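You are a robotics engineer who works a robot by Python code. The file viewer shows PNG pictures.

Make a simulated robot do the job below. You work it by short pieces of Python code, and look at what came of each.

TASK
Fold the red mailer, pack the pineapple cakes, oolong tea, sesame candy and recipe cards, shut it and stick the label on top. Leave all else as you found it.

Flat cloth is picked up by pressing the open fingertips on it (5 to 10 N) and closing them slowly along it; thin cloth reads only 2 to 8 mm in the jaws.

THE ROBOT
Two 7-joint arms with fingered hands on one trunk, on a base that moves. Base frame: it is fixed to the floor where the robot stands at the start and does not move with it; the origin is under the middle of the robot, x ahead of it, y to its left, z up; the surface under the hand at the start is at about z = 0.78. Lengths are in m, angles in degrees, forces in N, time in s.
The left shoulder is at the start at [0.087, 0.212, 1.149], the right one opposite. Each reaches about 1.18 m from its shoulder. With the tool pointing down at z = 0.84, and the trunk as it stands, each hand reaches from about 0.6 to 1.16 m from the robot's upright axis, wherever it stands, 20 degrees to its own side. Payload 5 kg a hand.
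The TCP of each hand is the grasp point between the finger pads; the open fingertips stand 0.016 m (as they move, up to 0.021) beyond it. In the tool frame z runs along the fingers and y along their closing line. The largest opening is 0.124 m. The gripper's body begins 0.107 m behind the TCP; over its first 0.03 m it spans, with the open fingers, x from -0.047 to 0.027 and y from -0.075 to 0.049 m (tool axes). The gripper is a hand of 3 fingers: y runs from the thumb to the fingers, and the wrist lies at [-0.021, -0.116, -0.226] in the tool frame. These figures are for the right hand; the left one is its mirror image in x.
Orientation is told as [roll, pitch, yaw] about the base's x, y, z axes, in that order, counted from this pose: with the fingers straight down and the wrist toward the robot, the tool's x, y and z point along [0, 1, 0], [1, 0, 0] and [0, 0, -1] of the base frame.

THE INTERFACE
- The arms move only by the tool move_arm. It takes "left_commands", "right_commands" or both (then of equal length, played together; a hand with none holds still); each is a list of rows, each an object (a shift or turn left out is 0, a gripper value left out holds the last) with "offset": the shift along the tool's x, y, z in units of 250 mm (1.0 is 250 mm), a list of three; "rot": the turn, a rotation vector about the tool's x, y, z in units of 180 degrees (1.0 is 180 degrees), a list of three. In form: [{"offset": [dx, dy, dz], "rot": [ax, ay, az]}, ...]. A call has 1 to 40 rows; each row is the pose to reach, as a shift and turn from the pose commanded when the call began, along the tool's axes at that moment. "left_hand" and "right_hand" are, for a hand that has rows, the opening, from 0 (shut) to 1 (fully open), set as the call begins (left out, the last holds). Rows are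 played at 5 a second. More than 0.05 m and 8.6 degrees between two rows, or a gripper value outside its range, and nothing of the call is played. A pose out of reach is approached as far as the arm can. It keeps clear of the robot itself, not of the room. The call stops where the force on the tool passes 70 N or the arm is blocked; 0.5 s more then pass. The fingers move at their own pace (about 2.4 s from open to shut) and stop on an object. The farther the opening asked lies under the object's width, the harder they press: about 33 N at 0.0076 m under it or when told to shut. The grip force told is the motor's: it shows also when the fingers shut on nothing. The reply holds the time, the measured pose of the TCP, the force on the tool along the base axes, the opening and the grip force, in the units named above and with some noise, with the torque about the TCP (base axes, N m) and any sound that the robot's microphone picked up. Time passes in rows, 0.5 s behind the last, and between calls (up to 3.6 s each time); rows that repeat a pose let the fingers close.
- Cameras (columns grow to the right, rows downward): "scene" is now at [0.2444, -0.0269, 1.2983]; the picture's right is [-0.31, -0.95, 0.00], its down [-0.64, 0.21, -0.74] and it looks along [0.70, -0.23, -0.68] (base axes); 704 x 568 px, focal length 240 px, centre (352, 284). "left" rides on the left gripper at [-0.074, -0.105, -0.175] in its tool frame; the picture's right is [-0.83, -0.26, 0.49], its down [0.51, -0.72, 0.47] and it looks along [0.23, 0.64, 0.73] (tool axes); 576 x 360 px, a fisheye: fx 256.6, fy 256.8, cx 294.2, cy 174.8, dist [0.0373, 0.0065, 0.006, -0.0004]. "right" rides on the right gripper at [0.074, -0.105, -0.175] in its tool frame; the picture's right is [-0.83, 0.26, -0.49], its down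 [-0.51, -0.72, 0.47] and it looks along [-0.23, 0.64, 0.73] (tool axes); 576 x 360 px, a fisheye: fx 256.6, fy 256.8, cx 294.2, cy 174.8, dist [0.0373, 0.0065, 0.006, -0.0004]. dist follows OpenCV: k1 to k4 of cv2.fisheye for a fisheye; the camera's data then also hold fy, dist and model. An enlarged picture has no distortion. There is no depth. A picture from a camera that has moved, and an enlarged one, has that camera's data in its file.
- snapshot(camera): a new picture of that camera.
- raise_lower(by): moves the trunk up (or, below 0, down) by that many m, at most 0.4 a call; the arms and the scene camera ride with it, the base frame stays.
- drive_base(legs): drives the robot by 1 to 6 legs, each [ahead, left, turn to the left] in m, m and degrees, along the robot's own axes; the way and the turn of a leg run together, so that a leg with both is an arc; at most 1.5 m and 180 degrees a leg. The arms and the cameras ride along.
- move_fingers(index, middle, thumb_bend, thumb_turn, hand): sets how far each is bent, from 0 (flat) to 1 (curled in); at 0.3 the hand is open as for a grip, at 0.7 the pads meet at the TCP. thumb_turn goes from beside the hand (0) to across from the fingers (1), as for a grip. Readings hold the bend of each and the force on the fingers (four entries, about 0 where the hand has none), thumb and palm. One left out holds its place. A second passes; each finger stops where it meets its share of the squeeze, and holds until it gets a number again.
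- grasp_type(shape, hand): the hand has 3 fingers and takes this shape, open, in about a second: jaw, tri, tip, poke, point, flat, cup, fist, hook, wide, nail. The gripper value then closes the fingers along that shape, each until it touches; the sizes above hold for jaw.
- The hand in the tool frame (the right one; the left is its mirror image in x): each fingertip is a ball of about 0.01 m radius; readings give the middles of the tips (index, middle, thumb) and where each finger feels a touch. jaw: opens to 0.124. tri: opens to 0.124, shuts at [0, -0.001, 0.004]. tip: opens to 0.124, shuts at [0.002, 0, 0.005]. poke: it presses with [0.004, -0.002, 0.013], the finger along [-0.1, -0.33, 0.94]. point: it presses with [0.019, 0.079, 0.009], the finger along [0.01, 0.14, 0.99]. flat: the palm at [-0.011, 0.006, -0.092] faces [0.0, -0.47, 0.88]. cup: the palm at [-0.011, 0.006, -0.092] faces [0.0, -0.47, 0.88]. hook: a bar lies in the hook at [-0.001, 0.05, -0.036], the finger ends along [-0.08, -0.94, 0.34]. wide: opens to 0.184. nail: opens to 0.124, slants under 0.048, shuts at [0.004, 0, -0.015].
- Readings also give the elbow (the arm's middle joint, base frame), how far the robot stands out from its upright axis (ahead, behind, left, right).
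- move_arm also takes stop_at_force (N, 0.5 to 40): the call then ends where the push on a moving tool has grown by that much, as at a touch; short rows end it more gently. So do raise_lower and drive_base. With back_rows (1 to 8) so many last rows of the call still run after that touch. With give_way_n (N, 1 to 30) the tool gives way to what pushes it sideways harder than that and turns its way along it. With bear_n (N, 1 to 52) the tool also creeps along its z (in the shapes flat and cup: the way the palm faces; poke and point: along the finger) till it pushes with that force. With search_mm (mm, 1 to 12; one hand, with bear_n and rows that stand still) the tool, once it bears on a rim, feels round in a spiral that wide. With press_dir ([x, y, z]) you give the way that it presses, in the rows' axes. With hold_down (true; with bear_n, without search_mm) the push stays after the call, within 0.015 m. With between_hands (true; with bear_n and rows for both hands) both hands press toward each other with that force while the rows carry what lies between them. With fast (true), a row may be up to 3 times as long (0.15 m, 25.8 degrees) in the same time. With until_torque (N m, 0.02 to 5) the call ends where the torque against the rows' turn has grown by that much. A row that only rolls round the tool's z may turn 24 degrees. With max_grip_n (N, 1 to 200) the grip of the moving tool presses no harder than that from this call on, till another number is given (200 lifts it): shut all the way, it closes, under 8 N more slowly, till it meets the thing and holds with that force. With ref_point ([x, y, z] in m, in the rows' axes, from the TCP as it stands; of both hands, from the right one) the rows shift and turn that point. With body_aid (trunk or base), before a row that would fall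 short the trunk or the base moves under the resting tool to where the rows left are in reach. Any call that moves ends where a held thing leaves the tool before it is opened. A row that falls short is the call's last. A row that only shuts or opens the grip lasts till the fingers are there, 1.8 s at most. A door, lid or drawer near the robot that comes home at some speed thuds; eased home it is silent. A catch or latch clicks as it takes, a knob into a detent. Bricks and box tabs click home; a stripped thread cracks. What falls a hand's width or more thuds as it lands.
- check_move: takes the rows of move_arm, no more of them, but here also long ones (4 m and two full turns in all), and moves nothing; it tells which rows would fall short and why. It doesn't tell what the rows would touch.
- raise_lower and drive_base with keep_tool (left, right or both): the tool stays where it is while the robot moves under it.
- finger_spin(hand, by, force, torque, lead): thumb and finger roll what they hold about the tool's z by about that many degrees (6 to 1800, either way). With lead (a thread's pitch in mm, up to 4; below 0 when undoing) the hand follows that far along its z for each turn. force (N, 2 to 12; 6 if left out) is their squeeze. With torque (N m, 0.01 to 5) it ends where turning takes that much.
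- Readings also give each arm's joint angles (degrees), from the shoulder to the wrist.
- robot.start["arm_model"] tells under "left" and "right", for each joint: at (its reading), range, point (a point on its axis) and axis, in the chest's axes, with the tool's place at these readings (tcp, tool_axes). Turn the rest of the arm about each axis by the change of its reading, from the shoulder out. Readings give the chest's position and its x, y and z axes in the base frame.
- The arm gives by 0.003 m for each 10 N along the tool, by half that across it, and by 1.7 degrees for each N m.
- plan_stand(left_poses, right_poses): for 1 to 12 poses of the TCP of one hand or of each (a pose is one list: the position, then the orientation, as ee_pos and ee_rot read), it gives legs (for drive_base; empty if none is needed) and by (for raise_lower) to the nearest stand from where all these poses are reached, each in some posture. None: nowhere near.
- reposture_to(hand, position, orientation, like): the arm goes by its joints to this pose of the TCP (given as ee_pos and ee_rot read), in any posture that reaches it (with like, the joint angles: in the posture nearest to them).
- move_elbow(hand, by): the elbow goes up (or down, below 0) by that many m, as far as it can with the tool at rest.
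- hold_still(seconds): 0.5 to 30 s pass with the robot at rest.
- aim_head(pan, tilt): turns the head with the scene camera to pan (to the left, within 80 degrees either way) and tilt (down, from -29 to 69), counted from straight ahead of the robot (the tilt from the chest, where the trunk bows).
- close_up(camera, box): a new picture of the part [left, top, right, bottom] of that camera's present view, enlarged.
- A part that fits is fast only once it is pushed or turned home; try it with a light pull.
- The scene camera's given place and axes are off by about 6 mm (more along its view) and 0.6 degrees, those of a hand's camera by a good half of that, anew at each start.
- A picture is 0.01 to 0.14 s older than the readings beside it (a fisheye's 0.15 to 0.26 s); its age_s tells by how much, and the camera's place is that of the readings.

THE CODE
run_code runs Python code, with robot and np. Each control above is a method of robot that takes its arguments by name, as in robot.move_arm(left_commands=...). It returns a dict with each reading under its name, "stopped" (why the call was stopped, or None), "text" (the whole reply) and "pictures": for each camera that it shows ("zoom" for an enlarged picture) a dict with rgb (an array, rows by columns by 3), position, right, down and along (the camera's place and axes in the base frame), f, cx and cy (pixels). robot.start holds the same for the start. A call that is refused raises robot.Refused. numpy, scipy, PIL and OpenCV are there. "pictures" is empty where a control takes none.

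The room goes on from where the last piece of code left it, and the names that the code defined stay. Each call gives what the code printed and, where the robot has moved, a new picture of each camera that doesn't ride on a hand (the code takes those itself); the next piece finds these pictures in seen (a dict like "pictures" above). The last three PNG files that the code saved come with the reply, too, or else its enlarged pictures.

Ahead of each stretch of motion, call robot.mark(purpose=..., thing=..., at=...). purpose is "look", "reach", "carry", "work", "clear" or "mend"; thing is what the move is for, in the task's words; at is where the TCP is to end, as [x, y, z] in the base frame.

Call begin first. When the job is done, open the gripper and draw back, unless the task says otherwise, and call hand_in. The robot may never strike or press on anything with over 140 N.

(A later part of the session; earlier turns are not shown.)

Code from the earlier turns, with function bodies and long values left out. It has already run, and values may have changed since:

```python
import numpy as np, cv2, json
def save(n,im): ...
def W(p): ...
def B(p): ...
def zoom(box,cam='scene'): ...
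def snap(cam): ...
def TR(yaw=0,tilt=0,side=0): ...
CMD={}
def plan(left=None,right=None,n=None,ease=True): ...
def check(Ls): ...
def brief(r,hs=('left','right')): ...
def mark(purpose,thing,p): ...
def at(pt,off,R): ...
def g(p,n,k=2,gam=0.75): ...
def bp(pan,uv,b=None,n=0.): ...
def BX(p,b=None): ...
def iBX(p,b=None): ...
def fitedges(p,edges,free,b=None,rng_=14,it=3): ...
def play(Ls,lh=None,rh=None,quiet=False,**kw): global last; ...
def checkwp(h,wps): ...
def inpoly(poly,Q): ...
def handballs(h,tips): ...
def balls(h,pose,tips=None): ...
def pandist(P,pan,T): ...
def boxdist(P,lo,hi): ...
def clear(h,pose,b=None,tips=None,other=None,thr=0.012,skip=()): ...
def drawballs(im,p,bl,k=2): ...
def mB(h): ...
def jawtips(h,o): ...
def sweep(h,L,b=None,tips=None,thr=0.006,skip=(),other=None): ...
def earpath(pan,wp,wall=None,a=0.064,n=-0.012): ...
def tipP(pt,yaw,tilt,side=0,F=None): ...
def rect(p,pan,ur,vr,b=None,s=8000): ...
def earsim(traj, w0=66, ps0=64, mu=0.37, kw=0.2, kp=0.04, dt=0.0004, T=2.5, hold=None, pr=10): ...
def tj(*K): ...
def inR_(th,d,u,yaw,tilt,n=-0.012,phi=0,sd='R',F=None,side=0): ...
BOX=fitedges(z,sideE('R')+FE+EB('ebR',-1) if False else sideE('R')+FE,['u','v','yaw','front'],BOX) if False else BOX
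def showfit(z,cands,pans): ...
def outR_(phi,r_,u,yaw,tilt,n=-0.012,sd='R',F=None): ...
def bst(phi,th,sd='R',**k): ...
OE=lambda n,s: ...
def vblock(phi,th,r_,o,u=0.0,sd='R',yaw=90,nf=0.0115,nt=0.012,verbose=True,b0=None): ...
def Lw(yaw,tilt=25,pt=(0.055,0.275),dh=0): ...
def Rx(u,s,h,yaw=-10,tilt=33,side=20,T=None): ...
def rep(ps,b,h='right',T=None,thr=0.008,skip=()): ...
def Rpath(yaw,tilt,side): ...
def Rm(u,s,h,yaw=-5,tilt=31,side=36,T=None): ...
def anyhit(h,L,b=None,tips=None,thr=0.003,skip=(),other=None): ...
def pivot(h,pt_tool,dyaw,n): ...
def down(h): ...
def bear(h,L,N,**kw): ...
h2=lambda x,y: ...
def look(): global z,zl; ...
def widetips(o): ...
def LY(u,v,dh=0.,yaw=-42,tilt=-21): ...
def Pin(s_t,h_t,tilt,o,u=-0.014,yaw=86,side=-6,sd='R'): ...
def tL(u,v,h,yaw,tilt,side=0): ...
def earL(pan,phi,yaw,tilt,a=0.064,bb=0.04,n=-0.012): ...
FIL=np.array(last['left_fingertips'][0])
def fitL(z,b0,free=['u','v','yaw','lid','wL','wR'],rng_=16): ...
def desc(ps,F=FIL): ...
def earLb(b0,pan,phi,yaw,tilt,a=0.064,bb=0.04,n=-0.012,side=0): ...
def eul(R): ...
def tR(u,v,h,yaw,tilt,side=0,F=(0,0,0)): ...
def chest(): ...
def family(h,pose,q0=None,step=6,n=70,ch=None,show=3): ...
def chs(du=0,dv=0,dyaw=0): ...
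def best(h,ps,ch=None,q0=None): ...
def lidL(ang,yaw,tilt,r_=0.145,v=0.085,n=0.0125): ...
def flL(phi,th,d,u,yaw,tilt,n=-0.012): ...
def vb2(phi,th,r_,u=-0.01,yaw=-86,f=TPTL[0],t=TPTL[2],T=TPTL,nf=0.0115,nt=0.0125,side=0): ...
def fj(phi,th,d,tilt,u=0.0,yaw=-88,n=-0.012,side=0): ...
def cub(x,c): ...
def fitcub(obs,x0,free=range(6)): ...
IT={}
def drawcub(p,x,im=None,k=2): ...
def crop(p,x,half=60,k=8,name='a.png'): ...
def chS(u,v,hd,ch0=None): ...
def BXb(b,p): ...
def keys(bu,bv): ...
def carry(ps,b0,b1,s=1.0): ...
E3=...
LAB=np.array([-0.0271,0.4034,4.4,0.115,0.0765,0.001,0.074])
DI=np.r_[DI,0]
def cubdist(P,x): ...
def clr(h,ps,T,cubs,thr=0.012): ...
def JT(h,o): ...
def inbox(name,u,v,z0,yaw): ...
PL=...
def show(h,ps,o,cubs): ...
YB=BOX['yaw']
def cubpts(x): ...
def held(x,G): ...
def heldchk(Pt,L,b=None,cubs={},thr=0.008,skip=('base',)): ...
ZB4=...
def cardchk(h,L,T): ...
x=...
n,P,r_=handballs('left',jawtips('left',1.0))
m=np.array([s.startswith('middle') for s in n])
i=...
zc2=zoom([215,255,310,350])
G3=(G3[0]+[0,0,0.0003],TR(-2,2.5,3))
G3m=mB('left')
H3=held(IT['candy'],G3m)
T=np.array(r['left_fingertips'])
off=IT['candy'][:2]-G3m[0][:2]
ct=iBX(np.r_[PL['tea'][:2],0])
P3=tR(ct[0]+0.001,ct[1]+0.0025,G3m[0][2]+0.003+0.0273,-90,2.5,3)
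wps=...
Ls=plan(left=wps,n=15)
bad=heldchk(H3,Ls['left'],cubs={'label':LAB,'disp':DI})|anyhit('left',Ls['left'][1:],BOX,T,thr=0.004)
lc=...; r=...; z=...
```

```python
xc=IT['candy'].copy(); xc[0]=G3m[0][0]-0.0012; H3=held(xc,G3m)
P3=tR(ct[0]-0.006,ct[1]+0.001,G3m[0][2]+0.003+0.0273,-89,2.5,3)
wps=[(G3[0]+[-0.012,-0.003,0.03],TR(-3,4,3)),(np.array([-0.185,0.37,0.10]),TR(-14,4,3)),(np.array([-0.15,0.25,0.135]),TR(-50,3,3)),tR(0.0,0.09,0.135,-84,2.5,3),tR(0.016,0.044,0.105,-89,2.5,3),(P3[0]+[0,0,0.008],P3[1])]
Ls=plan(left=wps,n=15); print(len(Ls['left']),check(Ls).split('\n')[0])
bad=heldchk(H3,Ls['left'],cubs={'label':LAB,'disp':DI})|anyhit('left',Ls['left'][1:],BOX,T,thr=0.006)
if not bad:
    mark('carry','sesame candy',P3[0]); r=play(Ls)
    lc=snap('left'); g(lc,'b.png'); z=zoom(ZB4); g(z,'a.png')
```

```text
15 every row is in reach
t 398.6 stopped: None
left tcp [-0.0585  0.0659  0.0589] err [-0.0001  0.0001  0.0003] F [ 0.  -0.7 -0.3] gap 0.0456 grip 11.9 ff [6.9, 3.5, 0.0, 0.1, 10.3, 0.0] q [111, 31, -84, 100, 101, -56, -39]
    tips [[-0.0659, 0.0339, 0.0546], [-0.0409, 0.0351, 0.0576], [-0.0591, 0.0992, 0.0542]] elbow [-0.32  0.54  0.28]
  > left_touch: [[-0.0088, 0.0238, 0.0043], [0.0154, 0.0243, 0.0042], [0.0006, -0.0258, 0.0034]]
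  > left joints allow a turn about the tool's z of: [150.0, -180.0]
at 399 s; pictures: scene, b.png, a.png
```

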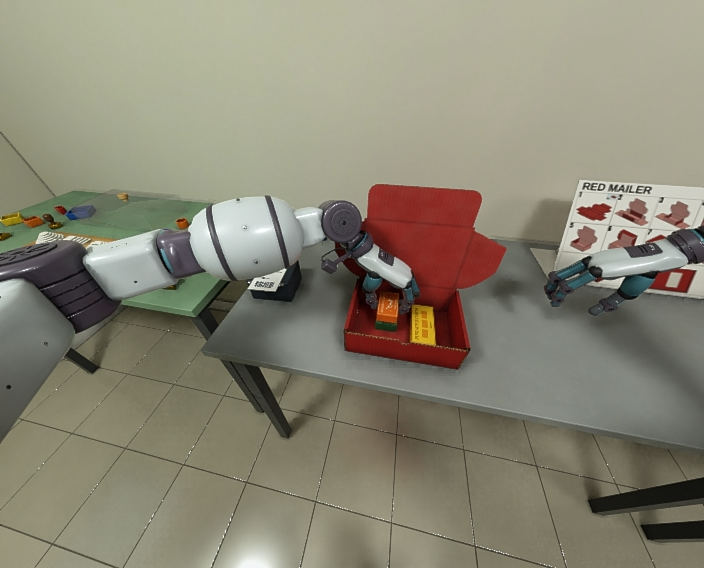

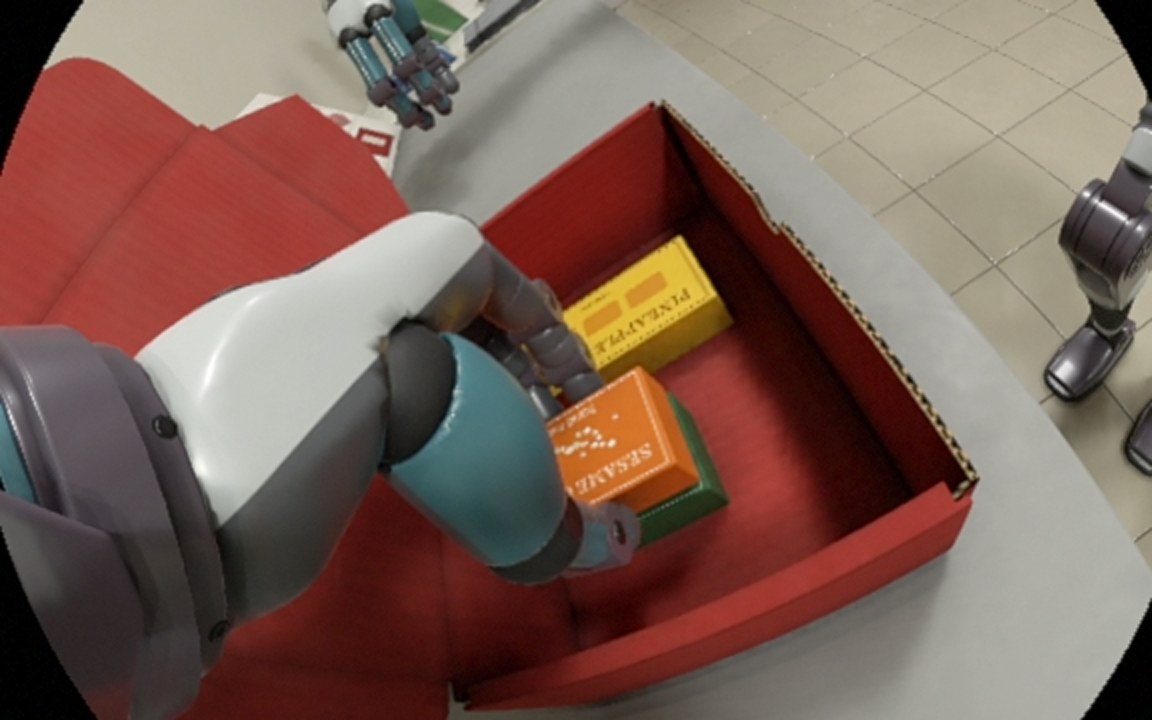

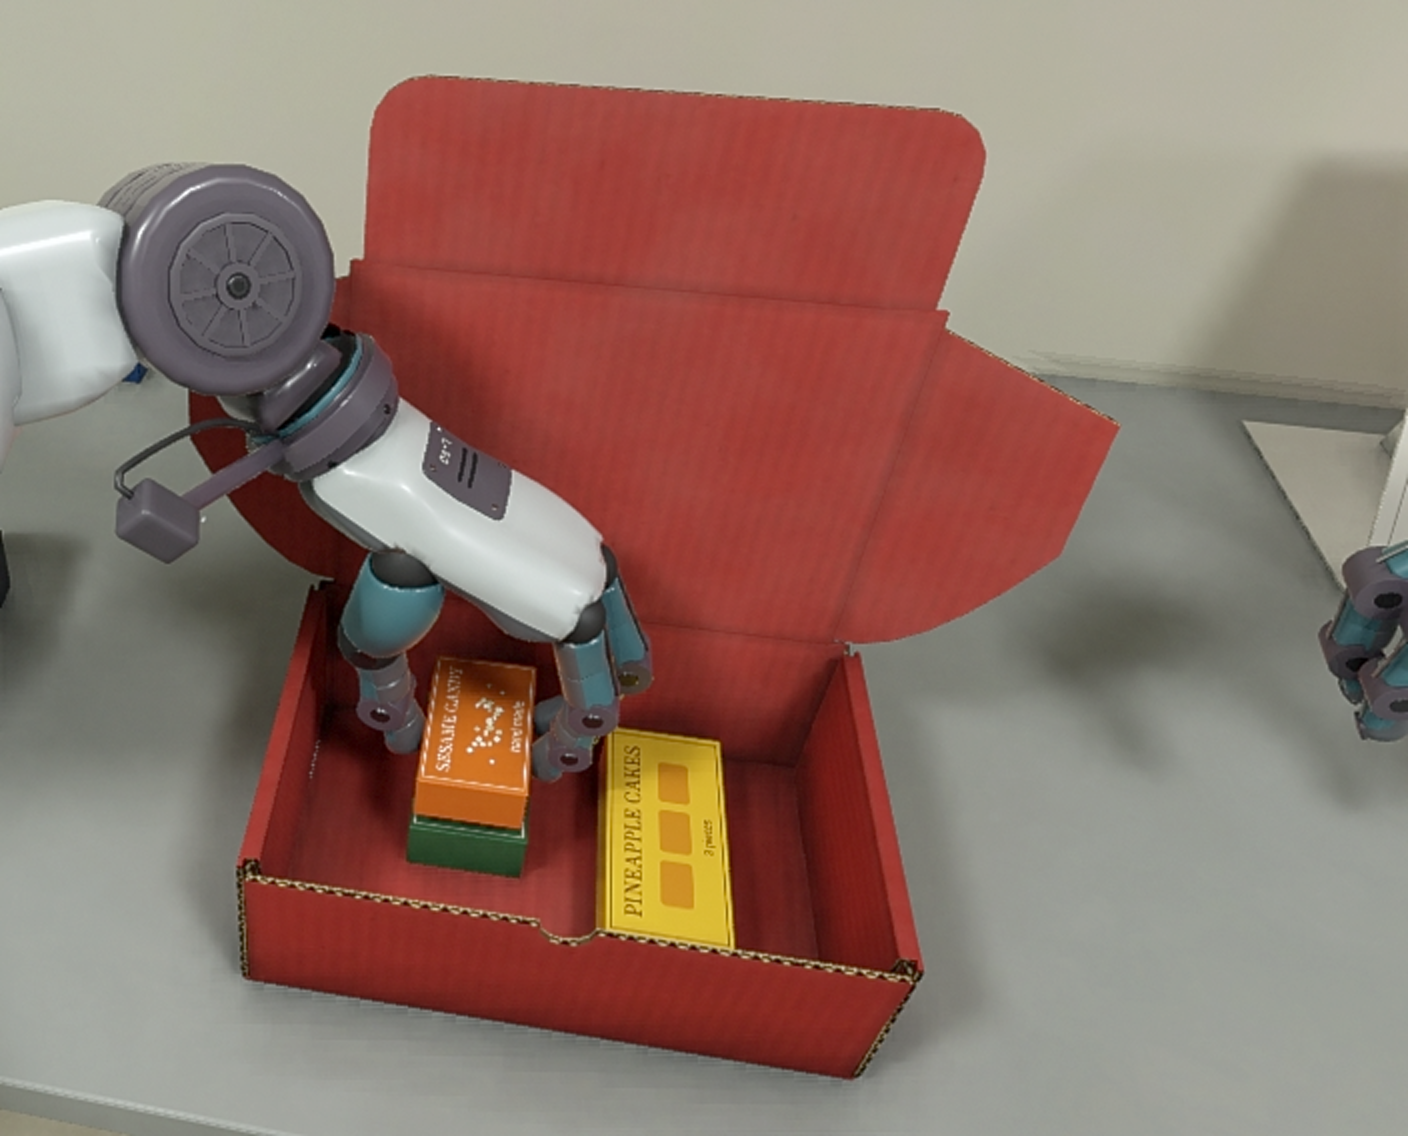

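```python
r=play(plan(left=[(P3[0]+[0,0,0.003],P3[1]),(P3[0]-[0,0,0.003],P3[1])],n=3,ease=False),stop_at_force=2.0)
pp=mB('left'); Rl_=CMD['left'][1]
G4=(np.r_[IT['cards'][:2],0.0188],TR(-2.1,1,1))
wps=[(pp[0]+[-0.006,0.002,0.045],Rl_),tR(0.0,0.08,0.125,-82,2,3),(np.array([-0.09,0.27,0.14]),TR(-55,2,3)),(np.array([0.02,0.37,0.14]),TR(-28,2,2)),(np.array([0.2,0.387,0.12]),TR(-7,2,1)),(G4[0]+[-0.012,0,0.055],G4[1])]
Ls=plan(left=wps,n=17); print(len(Ls['left']),check(Ls).split('\n')[0],checkwp('left',wps+[G4]))
T=JT('left',0.62); c_=[clr('left',(B(p),R),T,{'label':LAB,'disp':DI},0.03) for p,R in Ls['left']]; print(c_)
if not anyhit('left',Ls['left'],BOX,JT('left',0.5),thr=0.006) and not any(c_):
    mark('clear','sesame candy',wps[1][0]); r=play({'left':[(W(pp[0]+[0,0,0.001]),Rl_)]},lh=0.5,quiet=True)
    mark('reach','recipe cards',G4[0]); r=play(Ls)
    lc=snap('left'); save('b.png',drawcub(lc,IT['cards'])); z=zoom(ZB4); g(z,'a.png')
```

```text
t 400.0 stopped: stopped in row 3 (left hand): the force on the tool changed by as much as was asked; the commanded pose now lies on the row's line, as far along as the tool got
left tcp [-0.0589  0.0643  0.0502] err [-0.0005 -0.0014  0.0026] F [-0.1 -0.2  0.5] gap 0.0454 grip 12.2 ff [7.0, 3.6, 0.0, 0.0, 10.5, 0.1] q [110, 31, -85, 100, 100, -56, -39]
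    tips [[-0.0663, 0.0323, 0.0458], [-0.0412, 0.0336, 0.0489], [-0.0596, 0.0977, 0.0456]] elbow [-0.33  0.54  0.27]
  > left_touch: [[-0.0083, 0.0239, 0.0054], [0.0153, 0.0251, 0.0042], [0.0002, -0.026, 0.0038]]
  > left joints allow a turn about the tool's z of: [150.0, -180.0]
  > stopped in row 3 (left hand): the force on the tool changed by as much as was asked; the commanded pose now lies on the row's line, as far along as the tool got
18 every row is in reach every row is in reach
['', '', '', '', '', '', '', '', '', '', '', '', '', '', '', '', '', '']
t 404.8 stopped: None
left tcp [0.3139 0.3897 0.0702] err [ 0.003   0.0023 -0.0036] F [-0.4 -0.4 -0.2] gap 0.0615 grip 0.1 ff [0.0, 0.0, 0.0, 0.1, 0.0, 0.0] q [116, 13, -82, 30, 78, -50, 3]
    tips [[0.3546, 0.3789, 0.0663], [0.3552, 0.4043, 0.066], [0.2719, 0.391, 0.0669]] elbow [-0.25  0.41  0.32]
  > left joints allow a turn about the tool's z of: [10.0, -50.0]
at 405 s; pictures: scene, b.png, a.png
```

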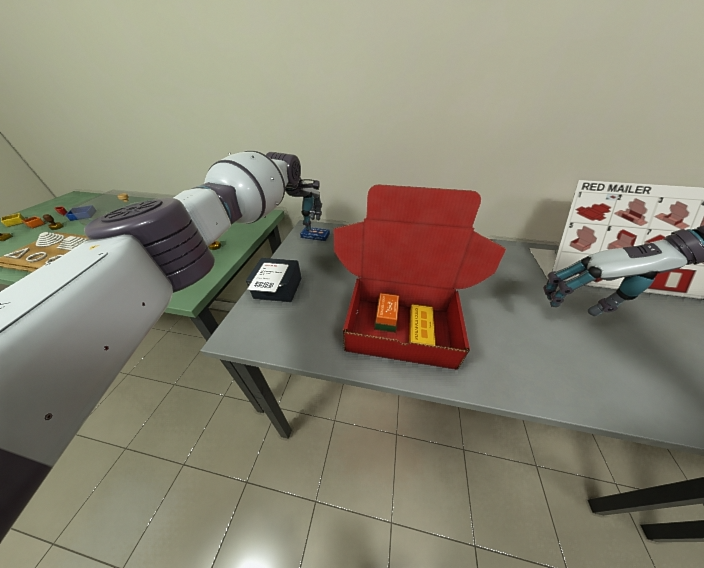

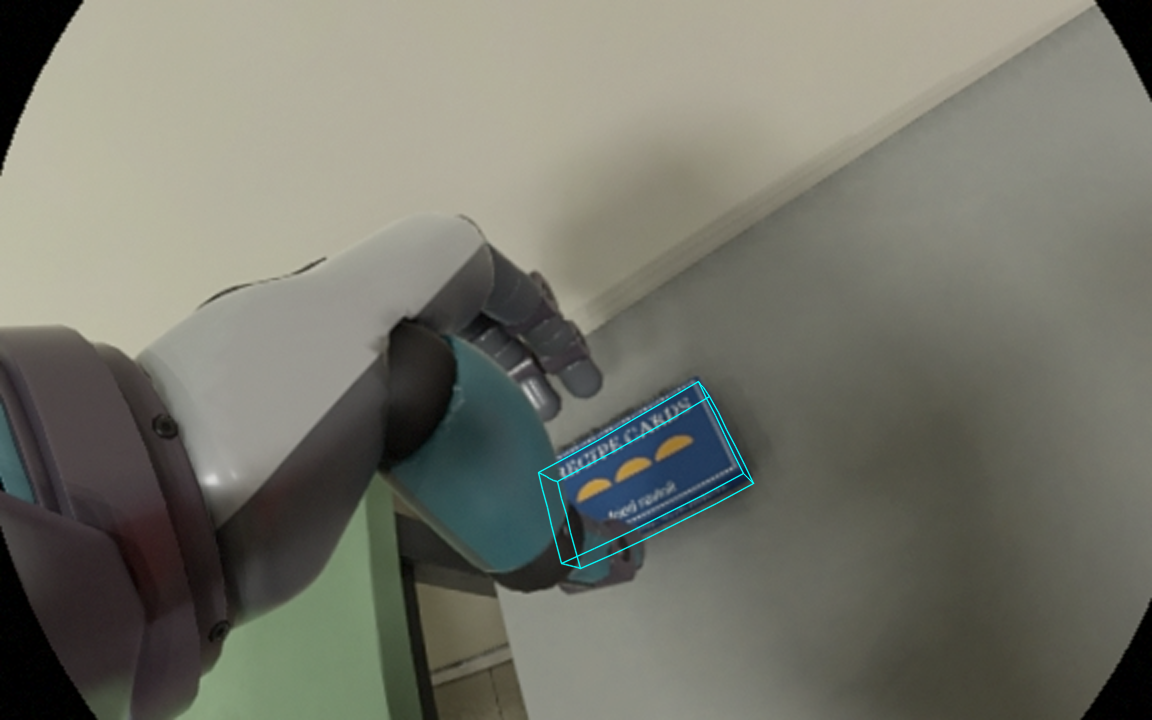

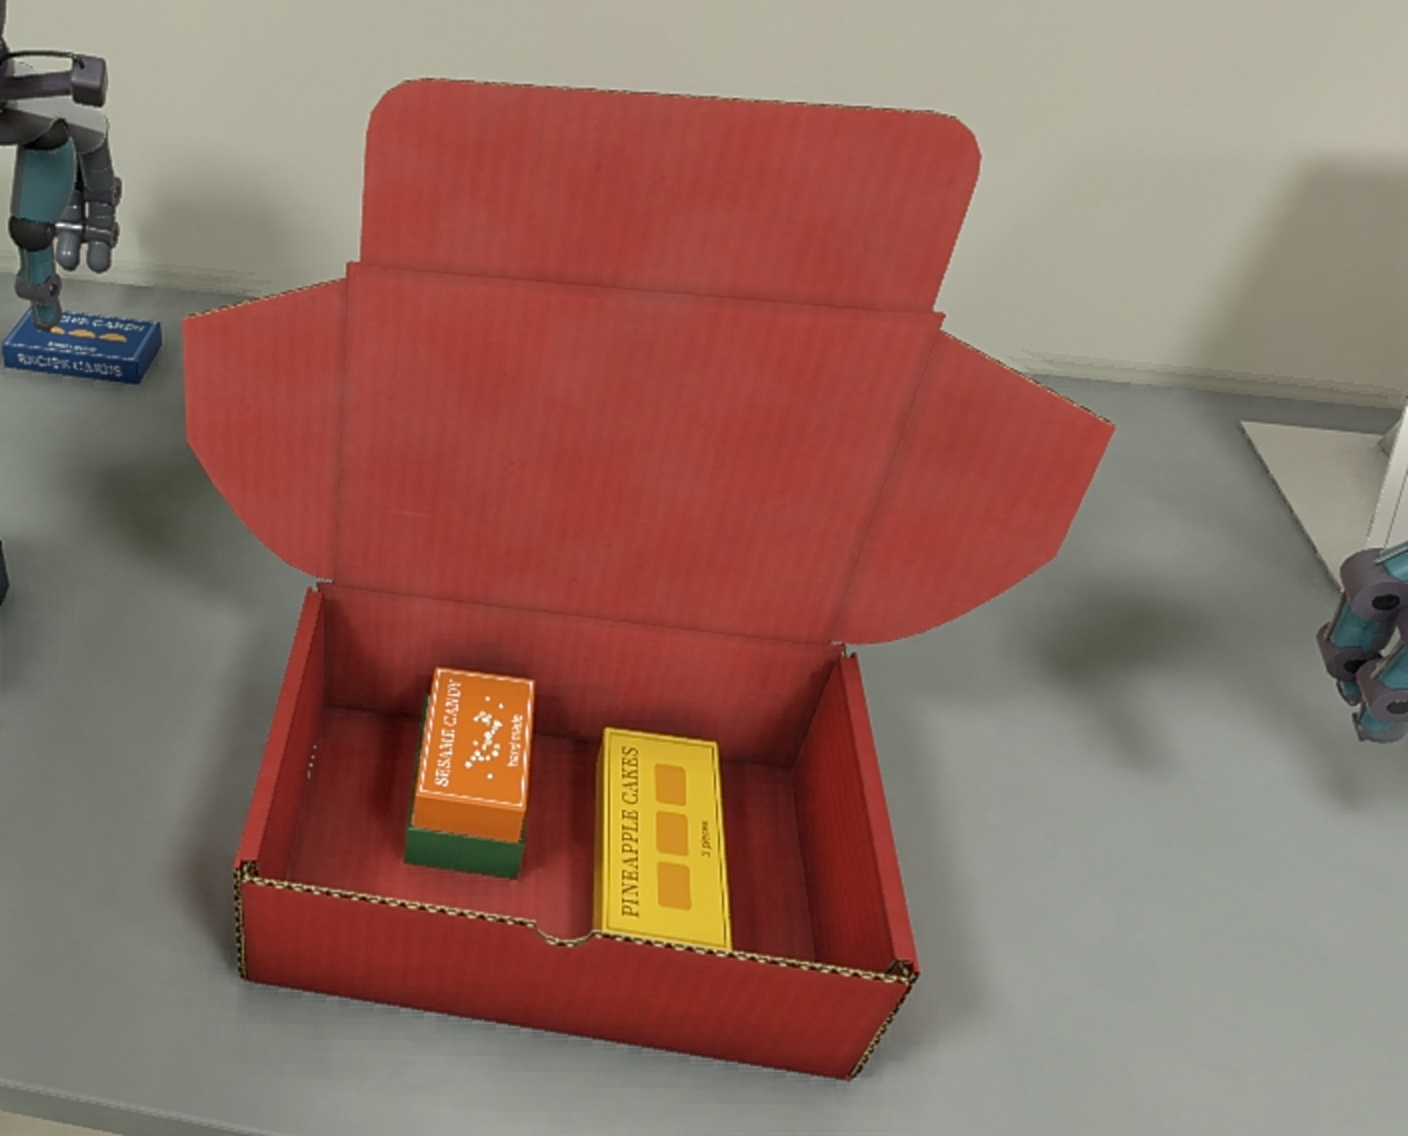

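```python
x=fitcub([(z,(1,1,1),(435,668)),(z,(1,-1,1),(535,680)),(z,(-1,-1,1),(526,811)),(z,(-1,1,1),(414,797))],PL['candy']*[1,1,0,0,0,1,1]+[0,0,0,0.0844,0.0496,0,0],[0,1,2]); PL['candy']=x; print(iBX(np.r_[x[:2],0]))
IT['cards'][0]+=0.0025; G4=(np.r_[IT['cards'][:2],0.0192],TR(-2.1,1,1))
Ls=plan(left=[(G4[0]+[-0.002,0,0.025],G4[1]),G4],n=5); print(check(Ls).split('\n')[0])
r=play(Ls,lh=0.63)
r=play({'left':[CMD['left']]*3},lh=0.0,max_grip_n=12)
G4m=mB('left'); T=np.array(r['left_fingertips']); xc=IT['cards'].copy(); xc[0]=G4m[0][0]+(T[0,1]+T[2,1])/2; H4=held(xc,G4m)
for u_,v_ in ((-0.008,-0.047),(-0.014,-0.047),(-0.014,-0.044)):
    P4=tR(u_,v_,G4m[0][2]+0.003+0.0268,-90,1,1); print(clear('left',P4,BOX,JT('left',0.53),thr=0.014,skip=('base','table','efR','ebR','outR')),'|',clr('left',P4,JT('left',0.53),{k:PL[k] for k in ('tea','candy','cakes')}))
```

```text
[-0.0535  0.065   0.4398  0.0844  0.0496  0.0226  0.03  ] px 1.0
[0.03203052 0.04020694 0.        ]
every row is in reach
t 406.4 stopped: None
left tcp [0.3251 0.3863 0.021 ] err [-0.0003 -0.0011  0.0018] F [-0.4 -0.2  0.5] gap 0.0773 grip 0.0 ff [0.0, 0.0, 0.1, 0.0, 0.1, 0.0] q [114, 8, -79, 19, 79, -46, -3]
    tips [[0.374, 0.3758, 0.0172], [0.3746, 0.4011, 0.0177], [0.2755, 0.3886, 0.0157]] elbow [-0.23  0.37  0.29]
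  > left joints allow a turn about the tool's z of: [0.0, -40.0]
t 408.2 stopped: None
left tcp [0.3251 0.3866 0.0209] err [-0.0003 -0.0008  0.0017] F [ 0.3 -0.2  0. ] gap 0.0525 grip 11.9 ff [7.3, 4.3, 0.0, 0.0, 11.4, 0.1] q [114, 8, -79, 19, 79, -46, -3]
    tips [[0.3597, 0.3759, 0.0169], [0.3615, 0.4016, 0.0165], [0.2879, 0.388, 0.017]] elbow [-0.23  0.37  0.29]
  > left_mean force: [-0.04, 0.12, 0.2]
  > left_touch: [[-0.0095, 0.028, 0.0055], [0.0164, 0.0283, 0.0052], [0.0001, -0.0302, 0.0035]]
  > right_mean force: [-0.02, 0.01, -0.09]
  > left joints allow a turn about the tool's z of: [0.0, -40.0]
middle-spR 3, index-spR 11, middle-inR 2, middletip-inR 9, index-inR 10, indextip-inR 14 | thumbtip-tea 12, thumbtip-candy 4, thumb-candy 5, middletip-cakes 9, indextip-cakes 10
middle-spR 3, index-spR 11, middle-inR 2, middletip-inR 9, index-inR 10, indextip-inR 14 | thumbtip-candy 5, thumb-candy 6, middletip-cakes 9, indextip-cakes 10
middle-spR 5, index-spR 14, middle-inR 5, middletip-inR 12, index-inR 13 | thumbtip-tea 10, thumbtip-candy 2, thumb-candy 4, middletip-cakes 8, indextip-cakes 8
at 408 s; pictures: scene
```

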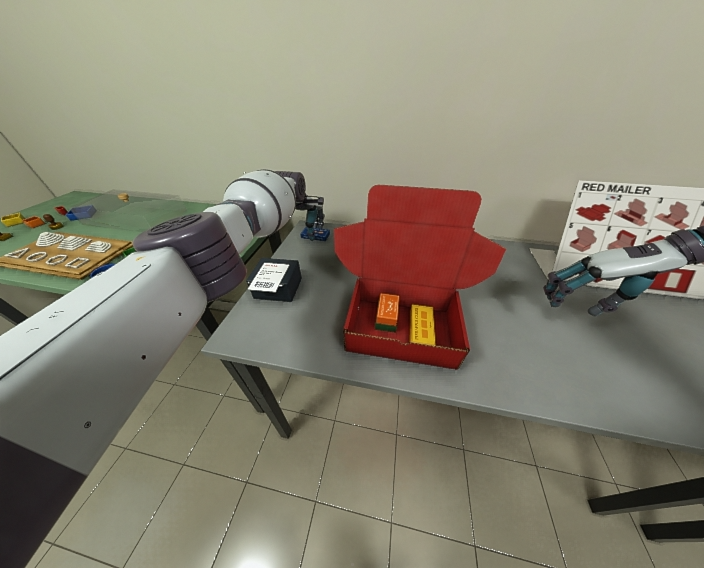

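```python
P4=tR(-0.015,-0.046,G4m[0][2]+0.003+0.0268,-90,1,1)
wps=[(G4[0]+[-0.015,0,0.045],G4[1]),(np.array([0.2,0.387,0.125]),TR(-7,1,1)),(np.array([0.02,0.37,0.145]),TR(-28,1,1)),(np.array([-0.10,0.26,0.145]),TR(-58,1,1)),tR(-0.018,0.06,0.135,-84,1,1),tR(-0.016,-0.036,0.11,-90,1,1),(P4[0]+[0,0.001,0.008],P4[1])]
Ls=plan(left=wps,n=20); print(len(Ls['left']),check(Ls).split('\n')[0])
bad=heldchk(H4,Ls['left'],cubs={'label':LAB,'disp':DI,'candy':PL['candy']})|anyhit('left',Ls['left'][1:],BOX,T,thr=0.004)
if not bad:
    mark('carry','recipe cards',P4[0]); r=play(Ls)
    lc=snap('left'); g(lc,'b.png'); z=zoom(ZB4); g(z,'a.png')
```

```text
22 every row is in reach
t 413.1 stopped: None
left tcp [-0.1006 -0.0264  0.0605] err [-0.0007 -0.0059  0.0018] F [-0.1 -0.5 -1.1] gap 0.0519 grip 12.8 ff [7.0, 4.1, 0.0, 0.0, 11.1, 0.1] q [112, 23, -87, 103, 95, -56, -26]
    tips [[-0.1099, -0.0615, 0.0561], [-0.0844, -0.0614, 0.0563], [-0.1009, 0.0108, 0.057]] elbow [-0.29  0.49  0.29]
  > left_touch: [[-0.009, 0.028, 0.0045], [0.016, 0.0283, 0.0046], [-0.0003, -0.0301, 0.0035]]
  > left joints allow a turn about the tool's z of: [160.0, -170.0]
at 413 s; pictures: scene, b.png, a.png
```

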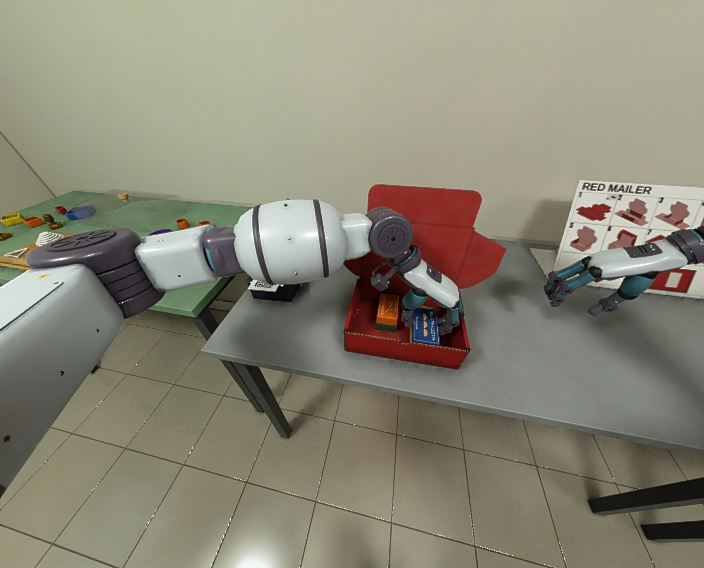

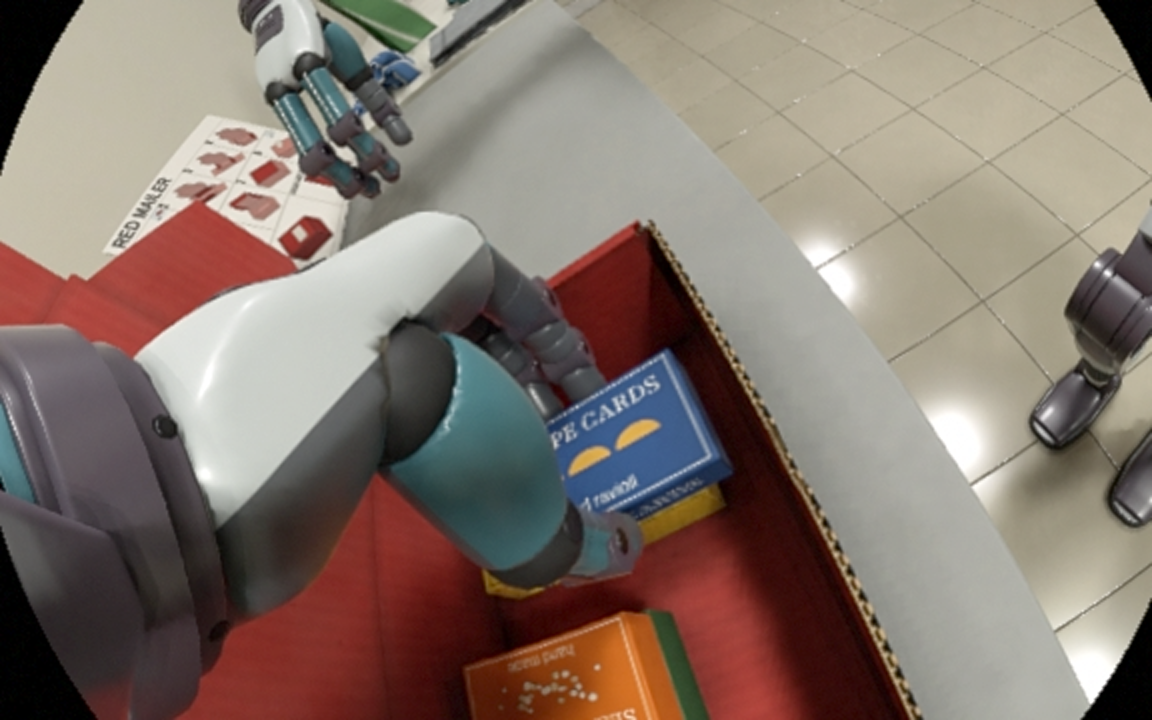

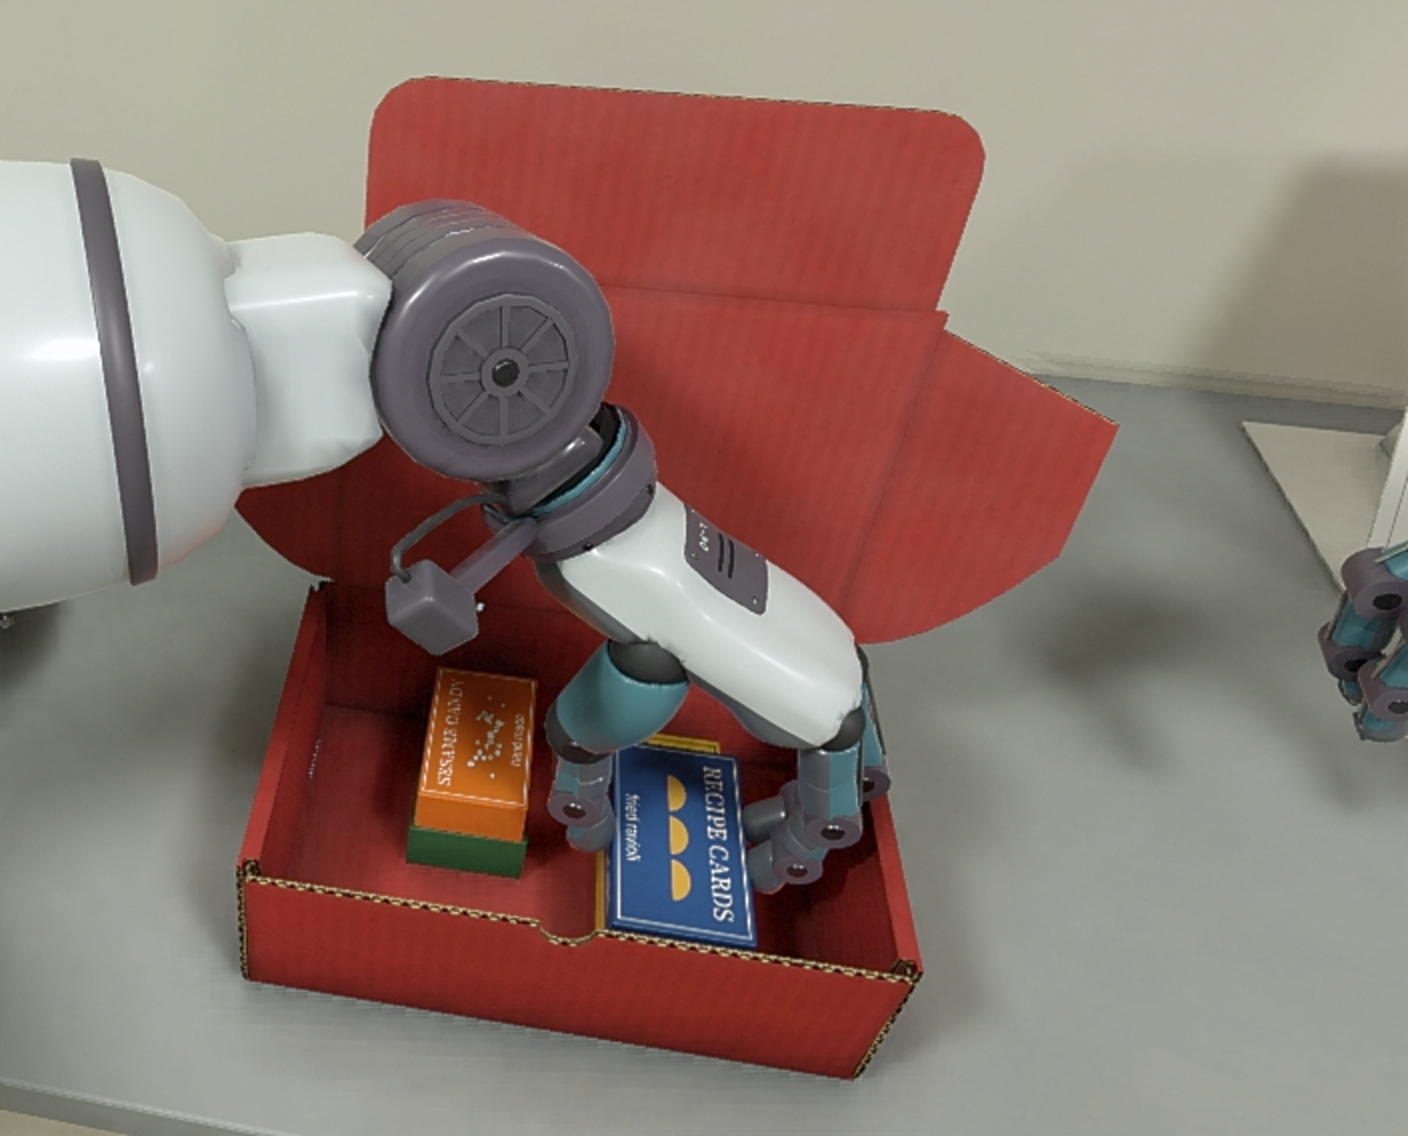

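```python
P4=tR(-0.006,-0.0475,G4m[0][2]+0.003+0.0268,-90,1,1)
r=play(plan(left=[(P4[0]+[0,0,0.004],P4[1])],n=2,ease=False),quiet=True)
r=play(plan(left=[(P4[0]-[0,0,0.004],P4[1])],n=2,ease=False),stop_at_force=2.0)
pp=mB('left'); Rl_=CMD['left'][1]; print(iBX(pp[0]))
PL['cards']=np.r_[pp[0][0],pp[0][1]+0.001,YB,0.1043,0.0565,0.0191,0.0298]
HL=tR(-0.048,0.047,0.024,-88,1,5); T2=JT('left',0.2)
print(clear('left',HL,BOX,T2,thr=0.015),clr('left',HL,T2,PL,0.015))
W1=[(pp[0]+[-0.002,0.001,0.02],Rl_),tR(-0.03,-0.035,0.086,-89,1,3)]; W2=[tR(-0.048,0.03,0.08,-88,1,5),tR(-0.048,0.046,0.05,-88,1,5),HL]
Ls=plan(left=W1+W2,n=10); print(check(Ls).split('\n')[0])
for i,(p,R) in enumerate(Ls['left']):
    o=0.52 if i<3 else max(0.2,0.52-0.083*(i-2)); print(i,np.round(iBX(B(p)),3),clear('left',(B(p),R),BOX,JT('left',o),thr=0.005),clr('left',(B(p),R),JT('left',o),PL,0.005))
```

```text
t 414.9 stopped: stopped in row 2 (left hand): the force on the tool changed by as much as was asked; the commanded pose now lies on the row's line, as far along as the tool got
left tcp [-0.0909 -0.0218  0.0507] err [-0.      0.0012  0.004 ] F [-0.1  0.1  0.5] gap 0.0525 grip 12.6 ff [7.3, 4.2, 0.0, 0.0, 11.7, 0.0] q [112, 23, -87, 101, 96, -55, -29]
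    tips [[-0.0983, -0.0571, 0.047], [-0.076, -0.0569, 0.0462], [-0.0911, 0.0155, 0.0468]] elbow [-0.29  0.49  0.28]
  > left_touch: [[-0.0079, 0.0275, 0.0048], [0.0151, 0.0283, 0.0048], [-0.0007, -0.0298, 0.003]]
  > left joints allow a turn about the tool's z of: [160.0, -180.0]
  > stopped in row 2 (left hand): the force on the tool changed by as much as was asked; the commanded pose now lies on the row's line, as far along as the tool got
[-0.00600523 -0.0463001   0.0507    ]
indextip-base 6, thumbtip-base 7, middletip-base 8, index-front 13, indextip-table 8, thumbtip-table 9, middletip-table 10 middletip-tea 10, middle-tea 12, middletip-candy 11, middle-candy 11, middle-cards 8, index-cards 14
every row is in reach
0 [-0.007 -0.046  0.062]  thumbtip-cards 5
1 [-0.013 -0.043  0.077]  
2 [-0.03  -0.035  0.086]  
3 [-0.039 -0.02   0.085]  
4 [-0.045  0.002  0.084]  
5 [-0.048  0.024  0.081]  
6 [-0.048  0.037  0.074]  
7 [-0.048  0.046  0.053]  
8 [-0.048  0.047  0.034]  
9 [-0.048  0.047  0.024]
at 415 s; pictures: scene
```

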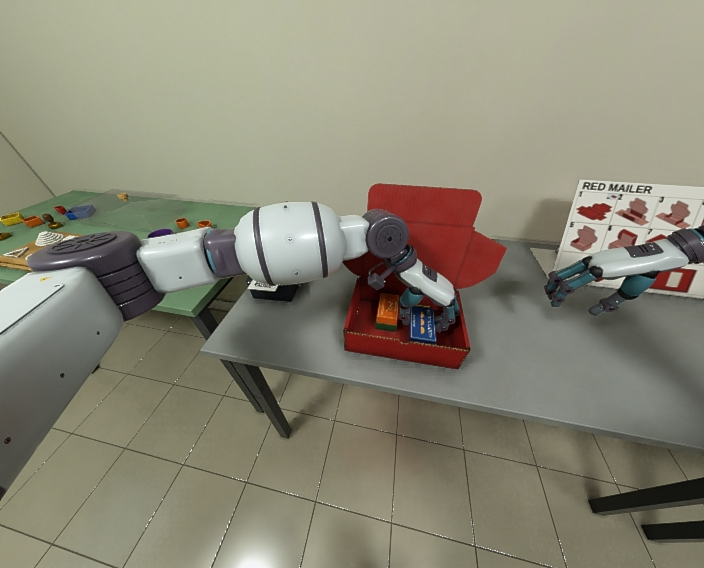

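```python
mark('clear','recipe cards',W1[-1][0])
r=play({'left':[(W(pp[0]+[0,0,0.0005]),Rl_)]},lh=0.51,quiet=True)
r=play({'left':Ls['left'][:3]},quiet=True)
mark('reach','floor of the red mailer',HL[0])
r=play({'left':Ls['left'][3:]},lh=0.2,max_grip_n=40)
if not r['stopped']:
    mark('work','floor of the red mailer',HL[0]-[0,0,0.006]); r=bear('left',[CMD['left']]*3,22)
mark('reach','right wing of the lid',mB('right')[0])
r=robot.move_fingers(index=0.0,middle=1.0,hand='right'); last=r; brief(r); print(r['right_fingertips'],r['right_bend'])
z=zoom(ZB4); g(z,'a.png'); b=fitedges(z,E3,['u','v','yaw','lid','wR'],BOX,rng_=8)
```

```text
t 419.9 stopped: None
left tcp [-0.1316  0.0729  0.025 ] err [0.002  0.0017 0.001 ] F [-0.4 -0.1 -0.9] gap 0.0257 grip 0.1 ff [0.0, 0.0, 0.0, 0.1, 0.1, 0.0] q [110, 36, -89, 112, 91, -52, -30]
    tips [[-0.1383, 0.052, 0.0192], [-0.1157, 0.0515, 0.0219], [-0.132, 0.0966, 0.0217]] elbow [-0.36  0.58  0.27]
  > left joints allow a turn about the tool's z of: [170.0, -170.0]
t 420.8 stopped: None
left tcp [-0.1321  0.0735  0.0201] err [ 0.0015  0.0023 -0.0039] F [-0.5  1.8 20.3] gap 0.0265 grip 0.1 ff [2.7, 0.1, 0.0, 0.0, 17.6, 0.0] q [109, 36, -89, 112, 90, -52, -30]
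    tips [[-0.1387, 0.0526, 0.0143], [-0.1161, 0.0521, 0.017], [-0.1325, 0.0972, 0.0168]] elbow [-0.36  0.57  0.27]
  > left_mean force: [-0.31, 0.67, 9.53]
  > left_still pressing with: 22
  > left_touch: [[-0.0128, 0.0223, 0.0162], -, [-0.0052, -0.028, 0.0166]]
  > right_mean force: [0.01, -0.16, 0.24]
  > left joints allow a turn about the tool's z of: [170.0, -170.0]
t 422.8 stopped: None
left tcp [-0.1323  0.0735  0.0202] err [-0.0002  0.      0.0067] F [ 0.3  1.9 20.7] gap 0.0251 grip 0.2 ff [5.3, 0.0, 0.1, 0.0, 15.8, 0.0] q [110, 36, -89, 112, 90, -52, -29]
    tips [[-0.1391, 0.0515, 0.0145], [-0.1163, 0.0522, 0.0171], [-0.1333, 0.0964, 0.0172]] elbow [-0.36  0.57  0.27]
right tcp [-0.0246 -0.3476  0.1132] err [ 0.0006 -0.001  -0.0014] F [ 0.1 -0.4  0.4] gap 0.1215 grip 0.1 ff [0.1, 0.1, 0.1, 0.0, 0.0, 0.0] q [-33, 95, 60, 96, 133, -66, -74]
    tips [[-0.0272, -0.2542, 0.1312], [-0.0112, -0.3558, 0.1281], [-0.0299, -0.3882, 0.1045]] elbow [-0.44 -0.62  0.38]
  > left_mean force: [-0.8, 2.03, 21.94]
  > left_still pressing with: 22
  > left_touch: [[-0.0134, 0.0213, 0.0158], -, [-0.0045, -0.0281, 0.016]]
  > right_mean force: [0.03, -0.17, -0.14]
[[0.0132, 0.094, -0.0073], [-0.0143, -0.0048, -0.0155], [0.0007, -0.0416, 0.0039]] [0.18, 0.78, 0.51, 1.0]
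{'u': -0.0848, 'v': 0.0249, 'yaw': 0.1772, 'lid': -6.2942, 'wR': 11.7295} 76 of 90 med px 0.49
at 423 s; pictures: scene, a.png
```

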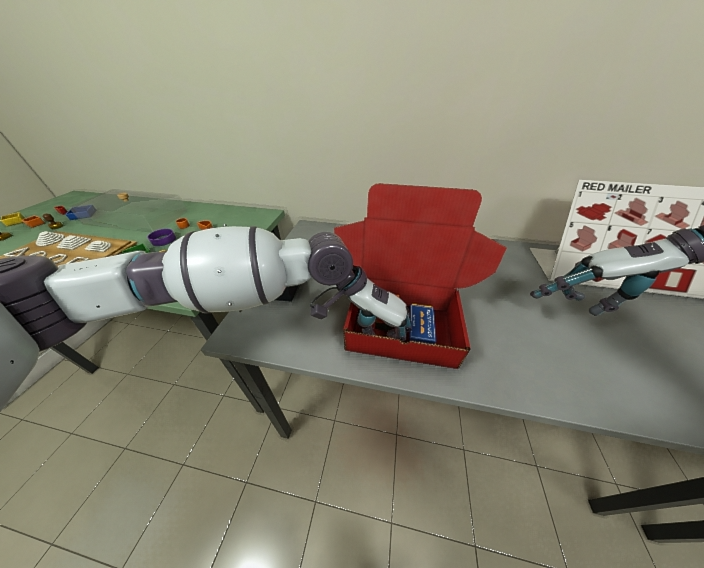

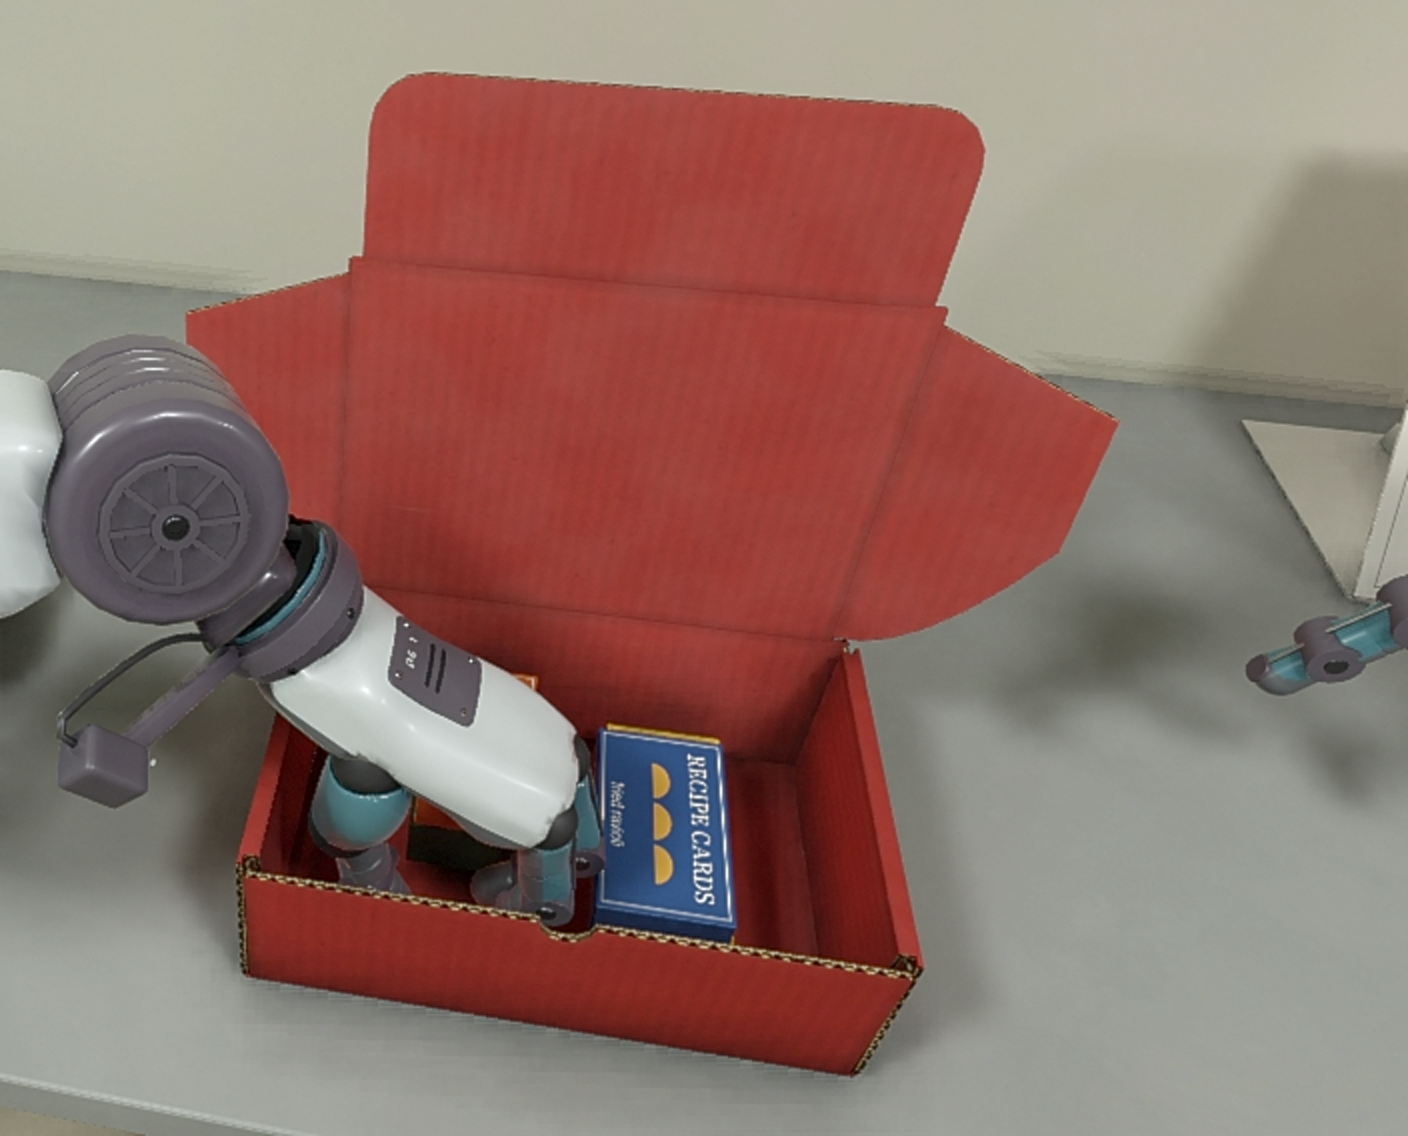

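```python
FIR=FIL*[-1,1,1]; TPR=np.array([FIR,[-0.0138,-0.0088,-0.069],[0.0007,-0.0416,0.0039]]); OL=balls('left',mB('left'))
def wingP(sd,psi,lid,yaw,tilt,r_=0.04,d=0.041,n=-0.012,side=0):
    s=1 if sd=='L' else -1; R=TR(YB-s*yaw,tilt,side); b=dict(BOX,lid=lid); b['w'+sd]=psi
    return at(bp('w'+sd,(0.17+r_,s*(0.12+d)),b,n),FIL if sd=='L' else FIR,R),R
SW=[(14,-4,96,6),(30,1,94,6),(55,1,88,6),(80,-1,82,6),(105,-5,76,6),(130,-9,70,6),(152,-12,65,6),(168,-13,62,6),(178,-15,60,6)]
WW=[]
for psi,lid,yaw,tilt in SW:
    ps=wingP('R',psi,lid,yaw,tilt); WW.append(ps); print(psi,desc(ps,FIR),clear('right',ps,dict(BOX,lid=lid,wR=psi),TPR,thr=0.014,other=OL),clr('right',ps,TPR,PL))
ap=[(BX([0.125,-0.36,0.10]),TR(90,6)),wingP('R',11,-6,96,6,n=-0.026,d=0.07),wingP('R',11,-6,96,6,n=-0.022)]
Ls=plan(right=ap,n=8); print(len(Ls['right']),check(Ls).split('\n')[0],checkwp('right',ap+WW)); sweep('right',Ls['right'],BOX,TPR,thr=0.012); print(cardchk('right',Ls['right'],TPR))
```

```text
14 [ 0.093 -0.163  0.124] indextip-wR 0, index-wR 1 
30 [ 0.078 -0.162  0.124] indextip-wR 0, index-wR 5 
55 [ 0.061 -0.153  0.124] indextip-wR 0, index-wR 8 
80 [ 0.051 -0.139  0.125] indextip-wR 0, index-wR 10 
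105 [ 0.05  -0.121  0.128] indextip-wR 0, index-wR 11 
130 [ 0.056 -0.103  0.13 ] indextip-wR 0, index-wR 12 
152 [ 0.068 -0.089  0.13 ] indextip-wR 0, index-wR 12 
168 [ 0.078 -0.082  0.128] indextip-lid 10, indextip-wR 0, index-wR 11 
178 [ 0.086 -0.079  0.127] indextip-lid 3, index-lid 13, indextip-wR 0, index-wR 10 
8 every row is in reach every row is in reach
   right 7 indextip-wR 11, index-wR 12
0.18026797579165424
at 423 s; pictures: scene
```

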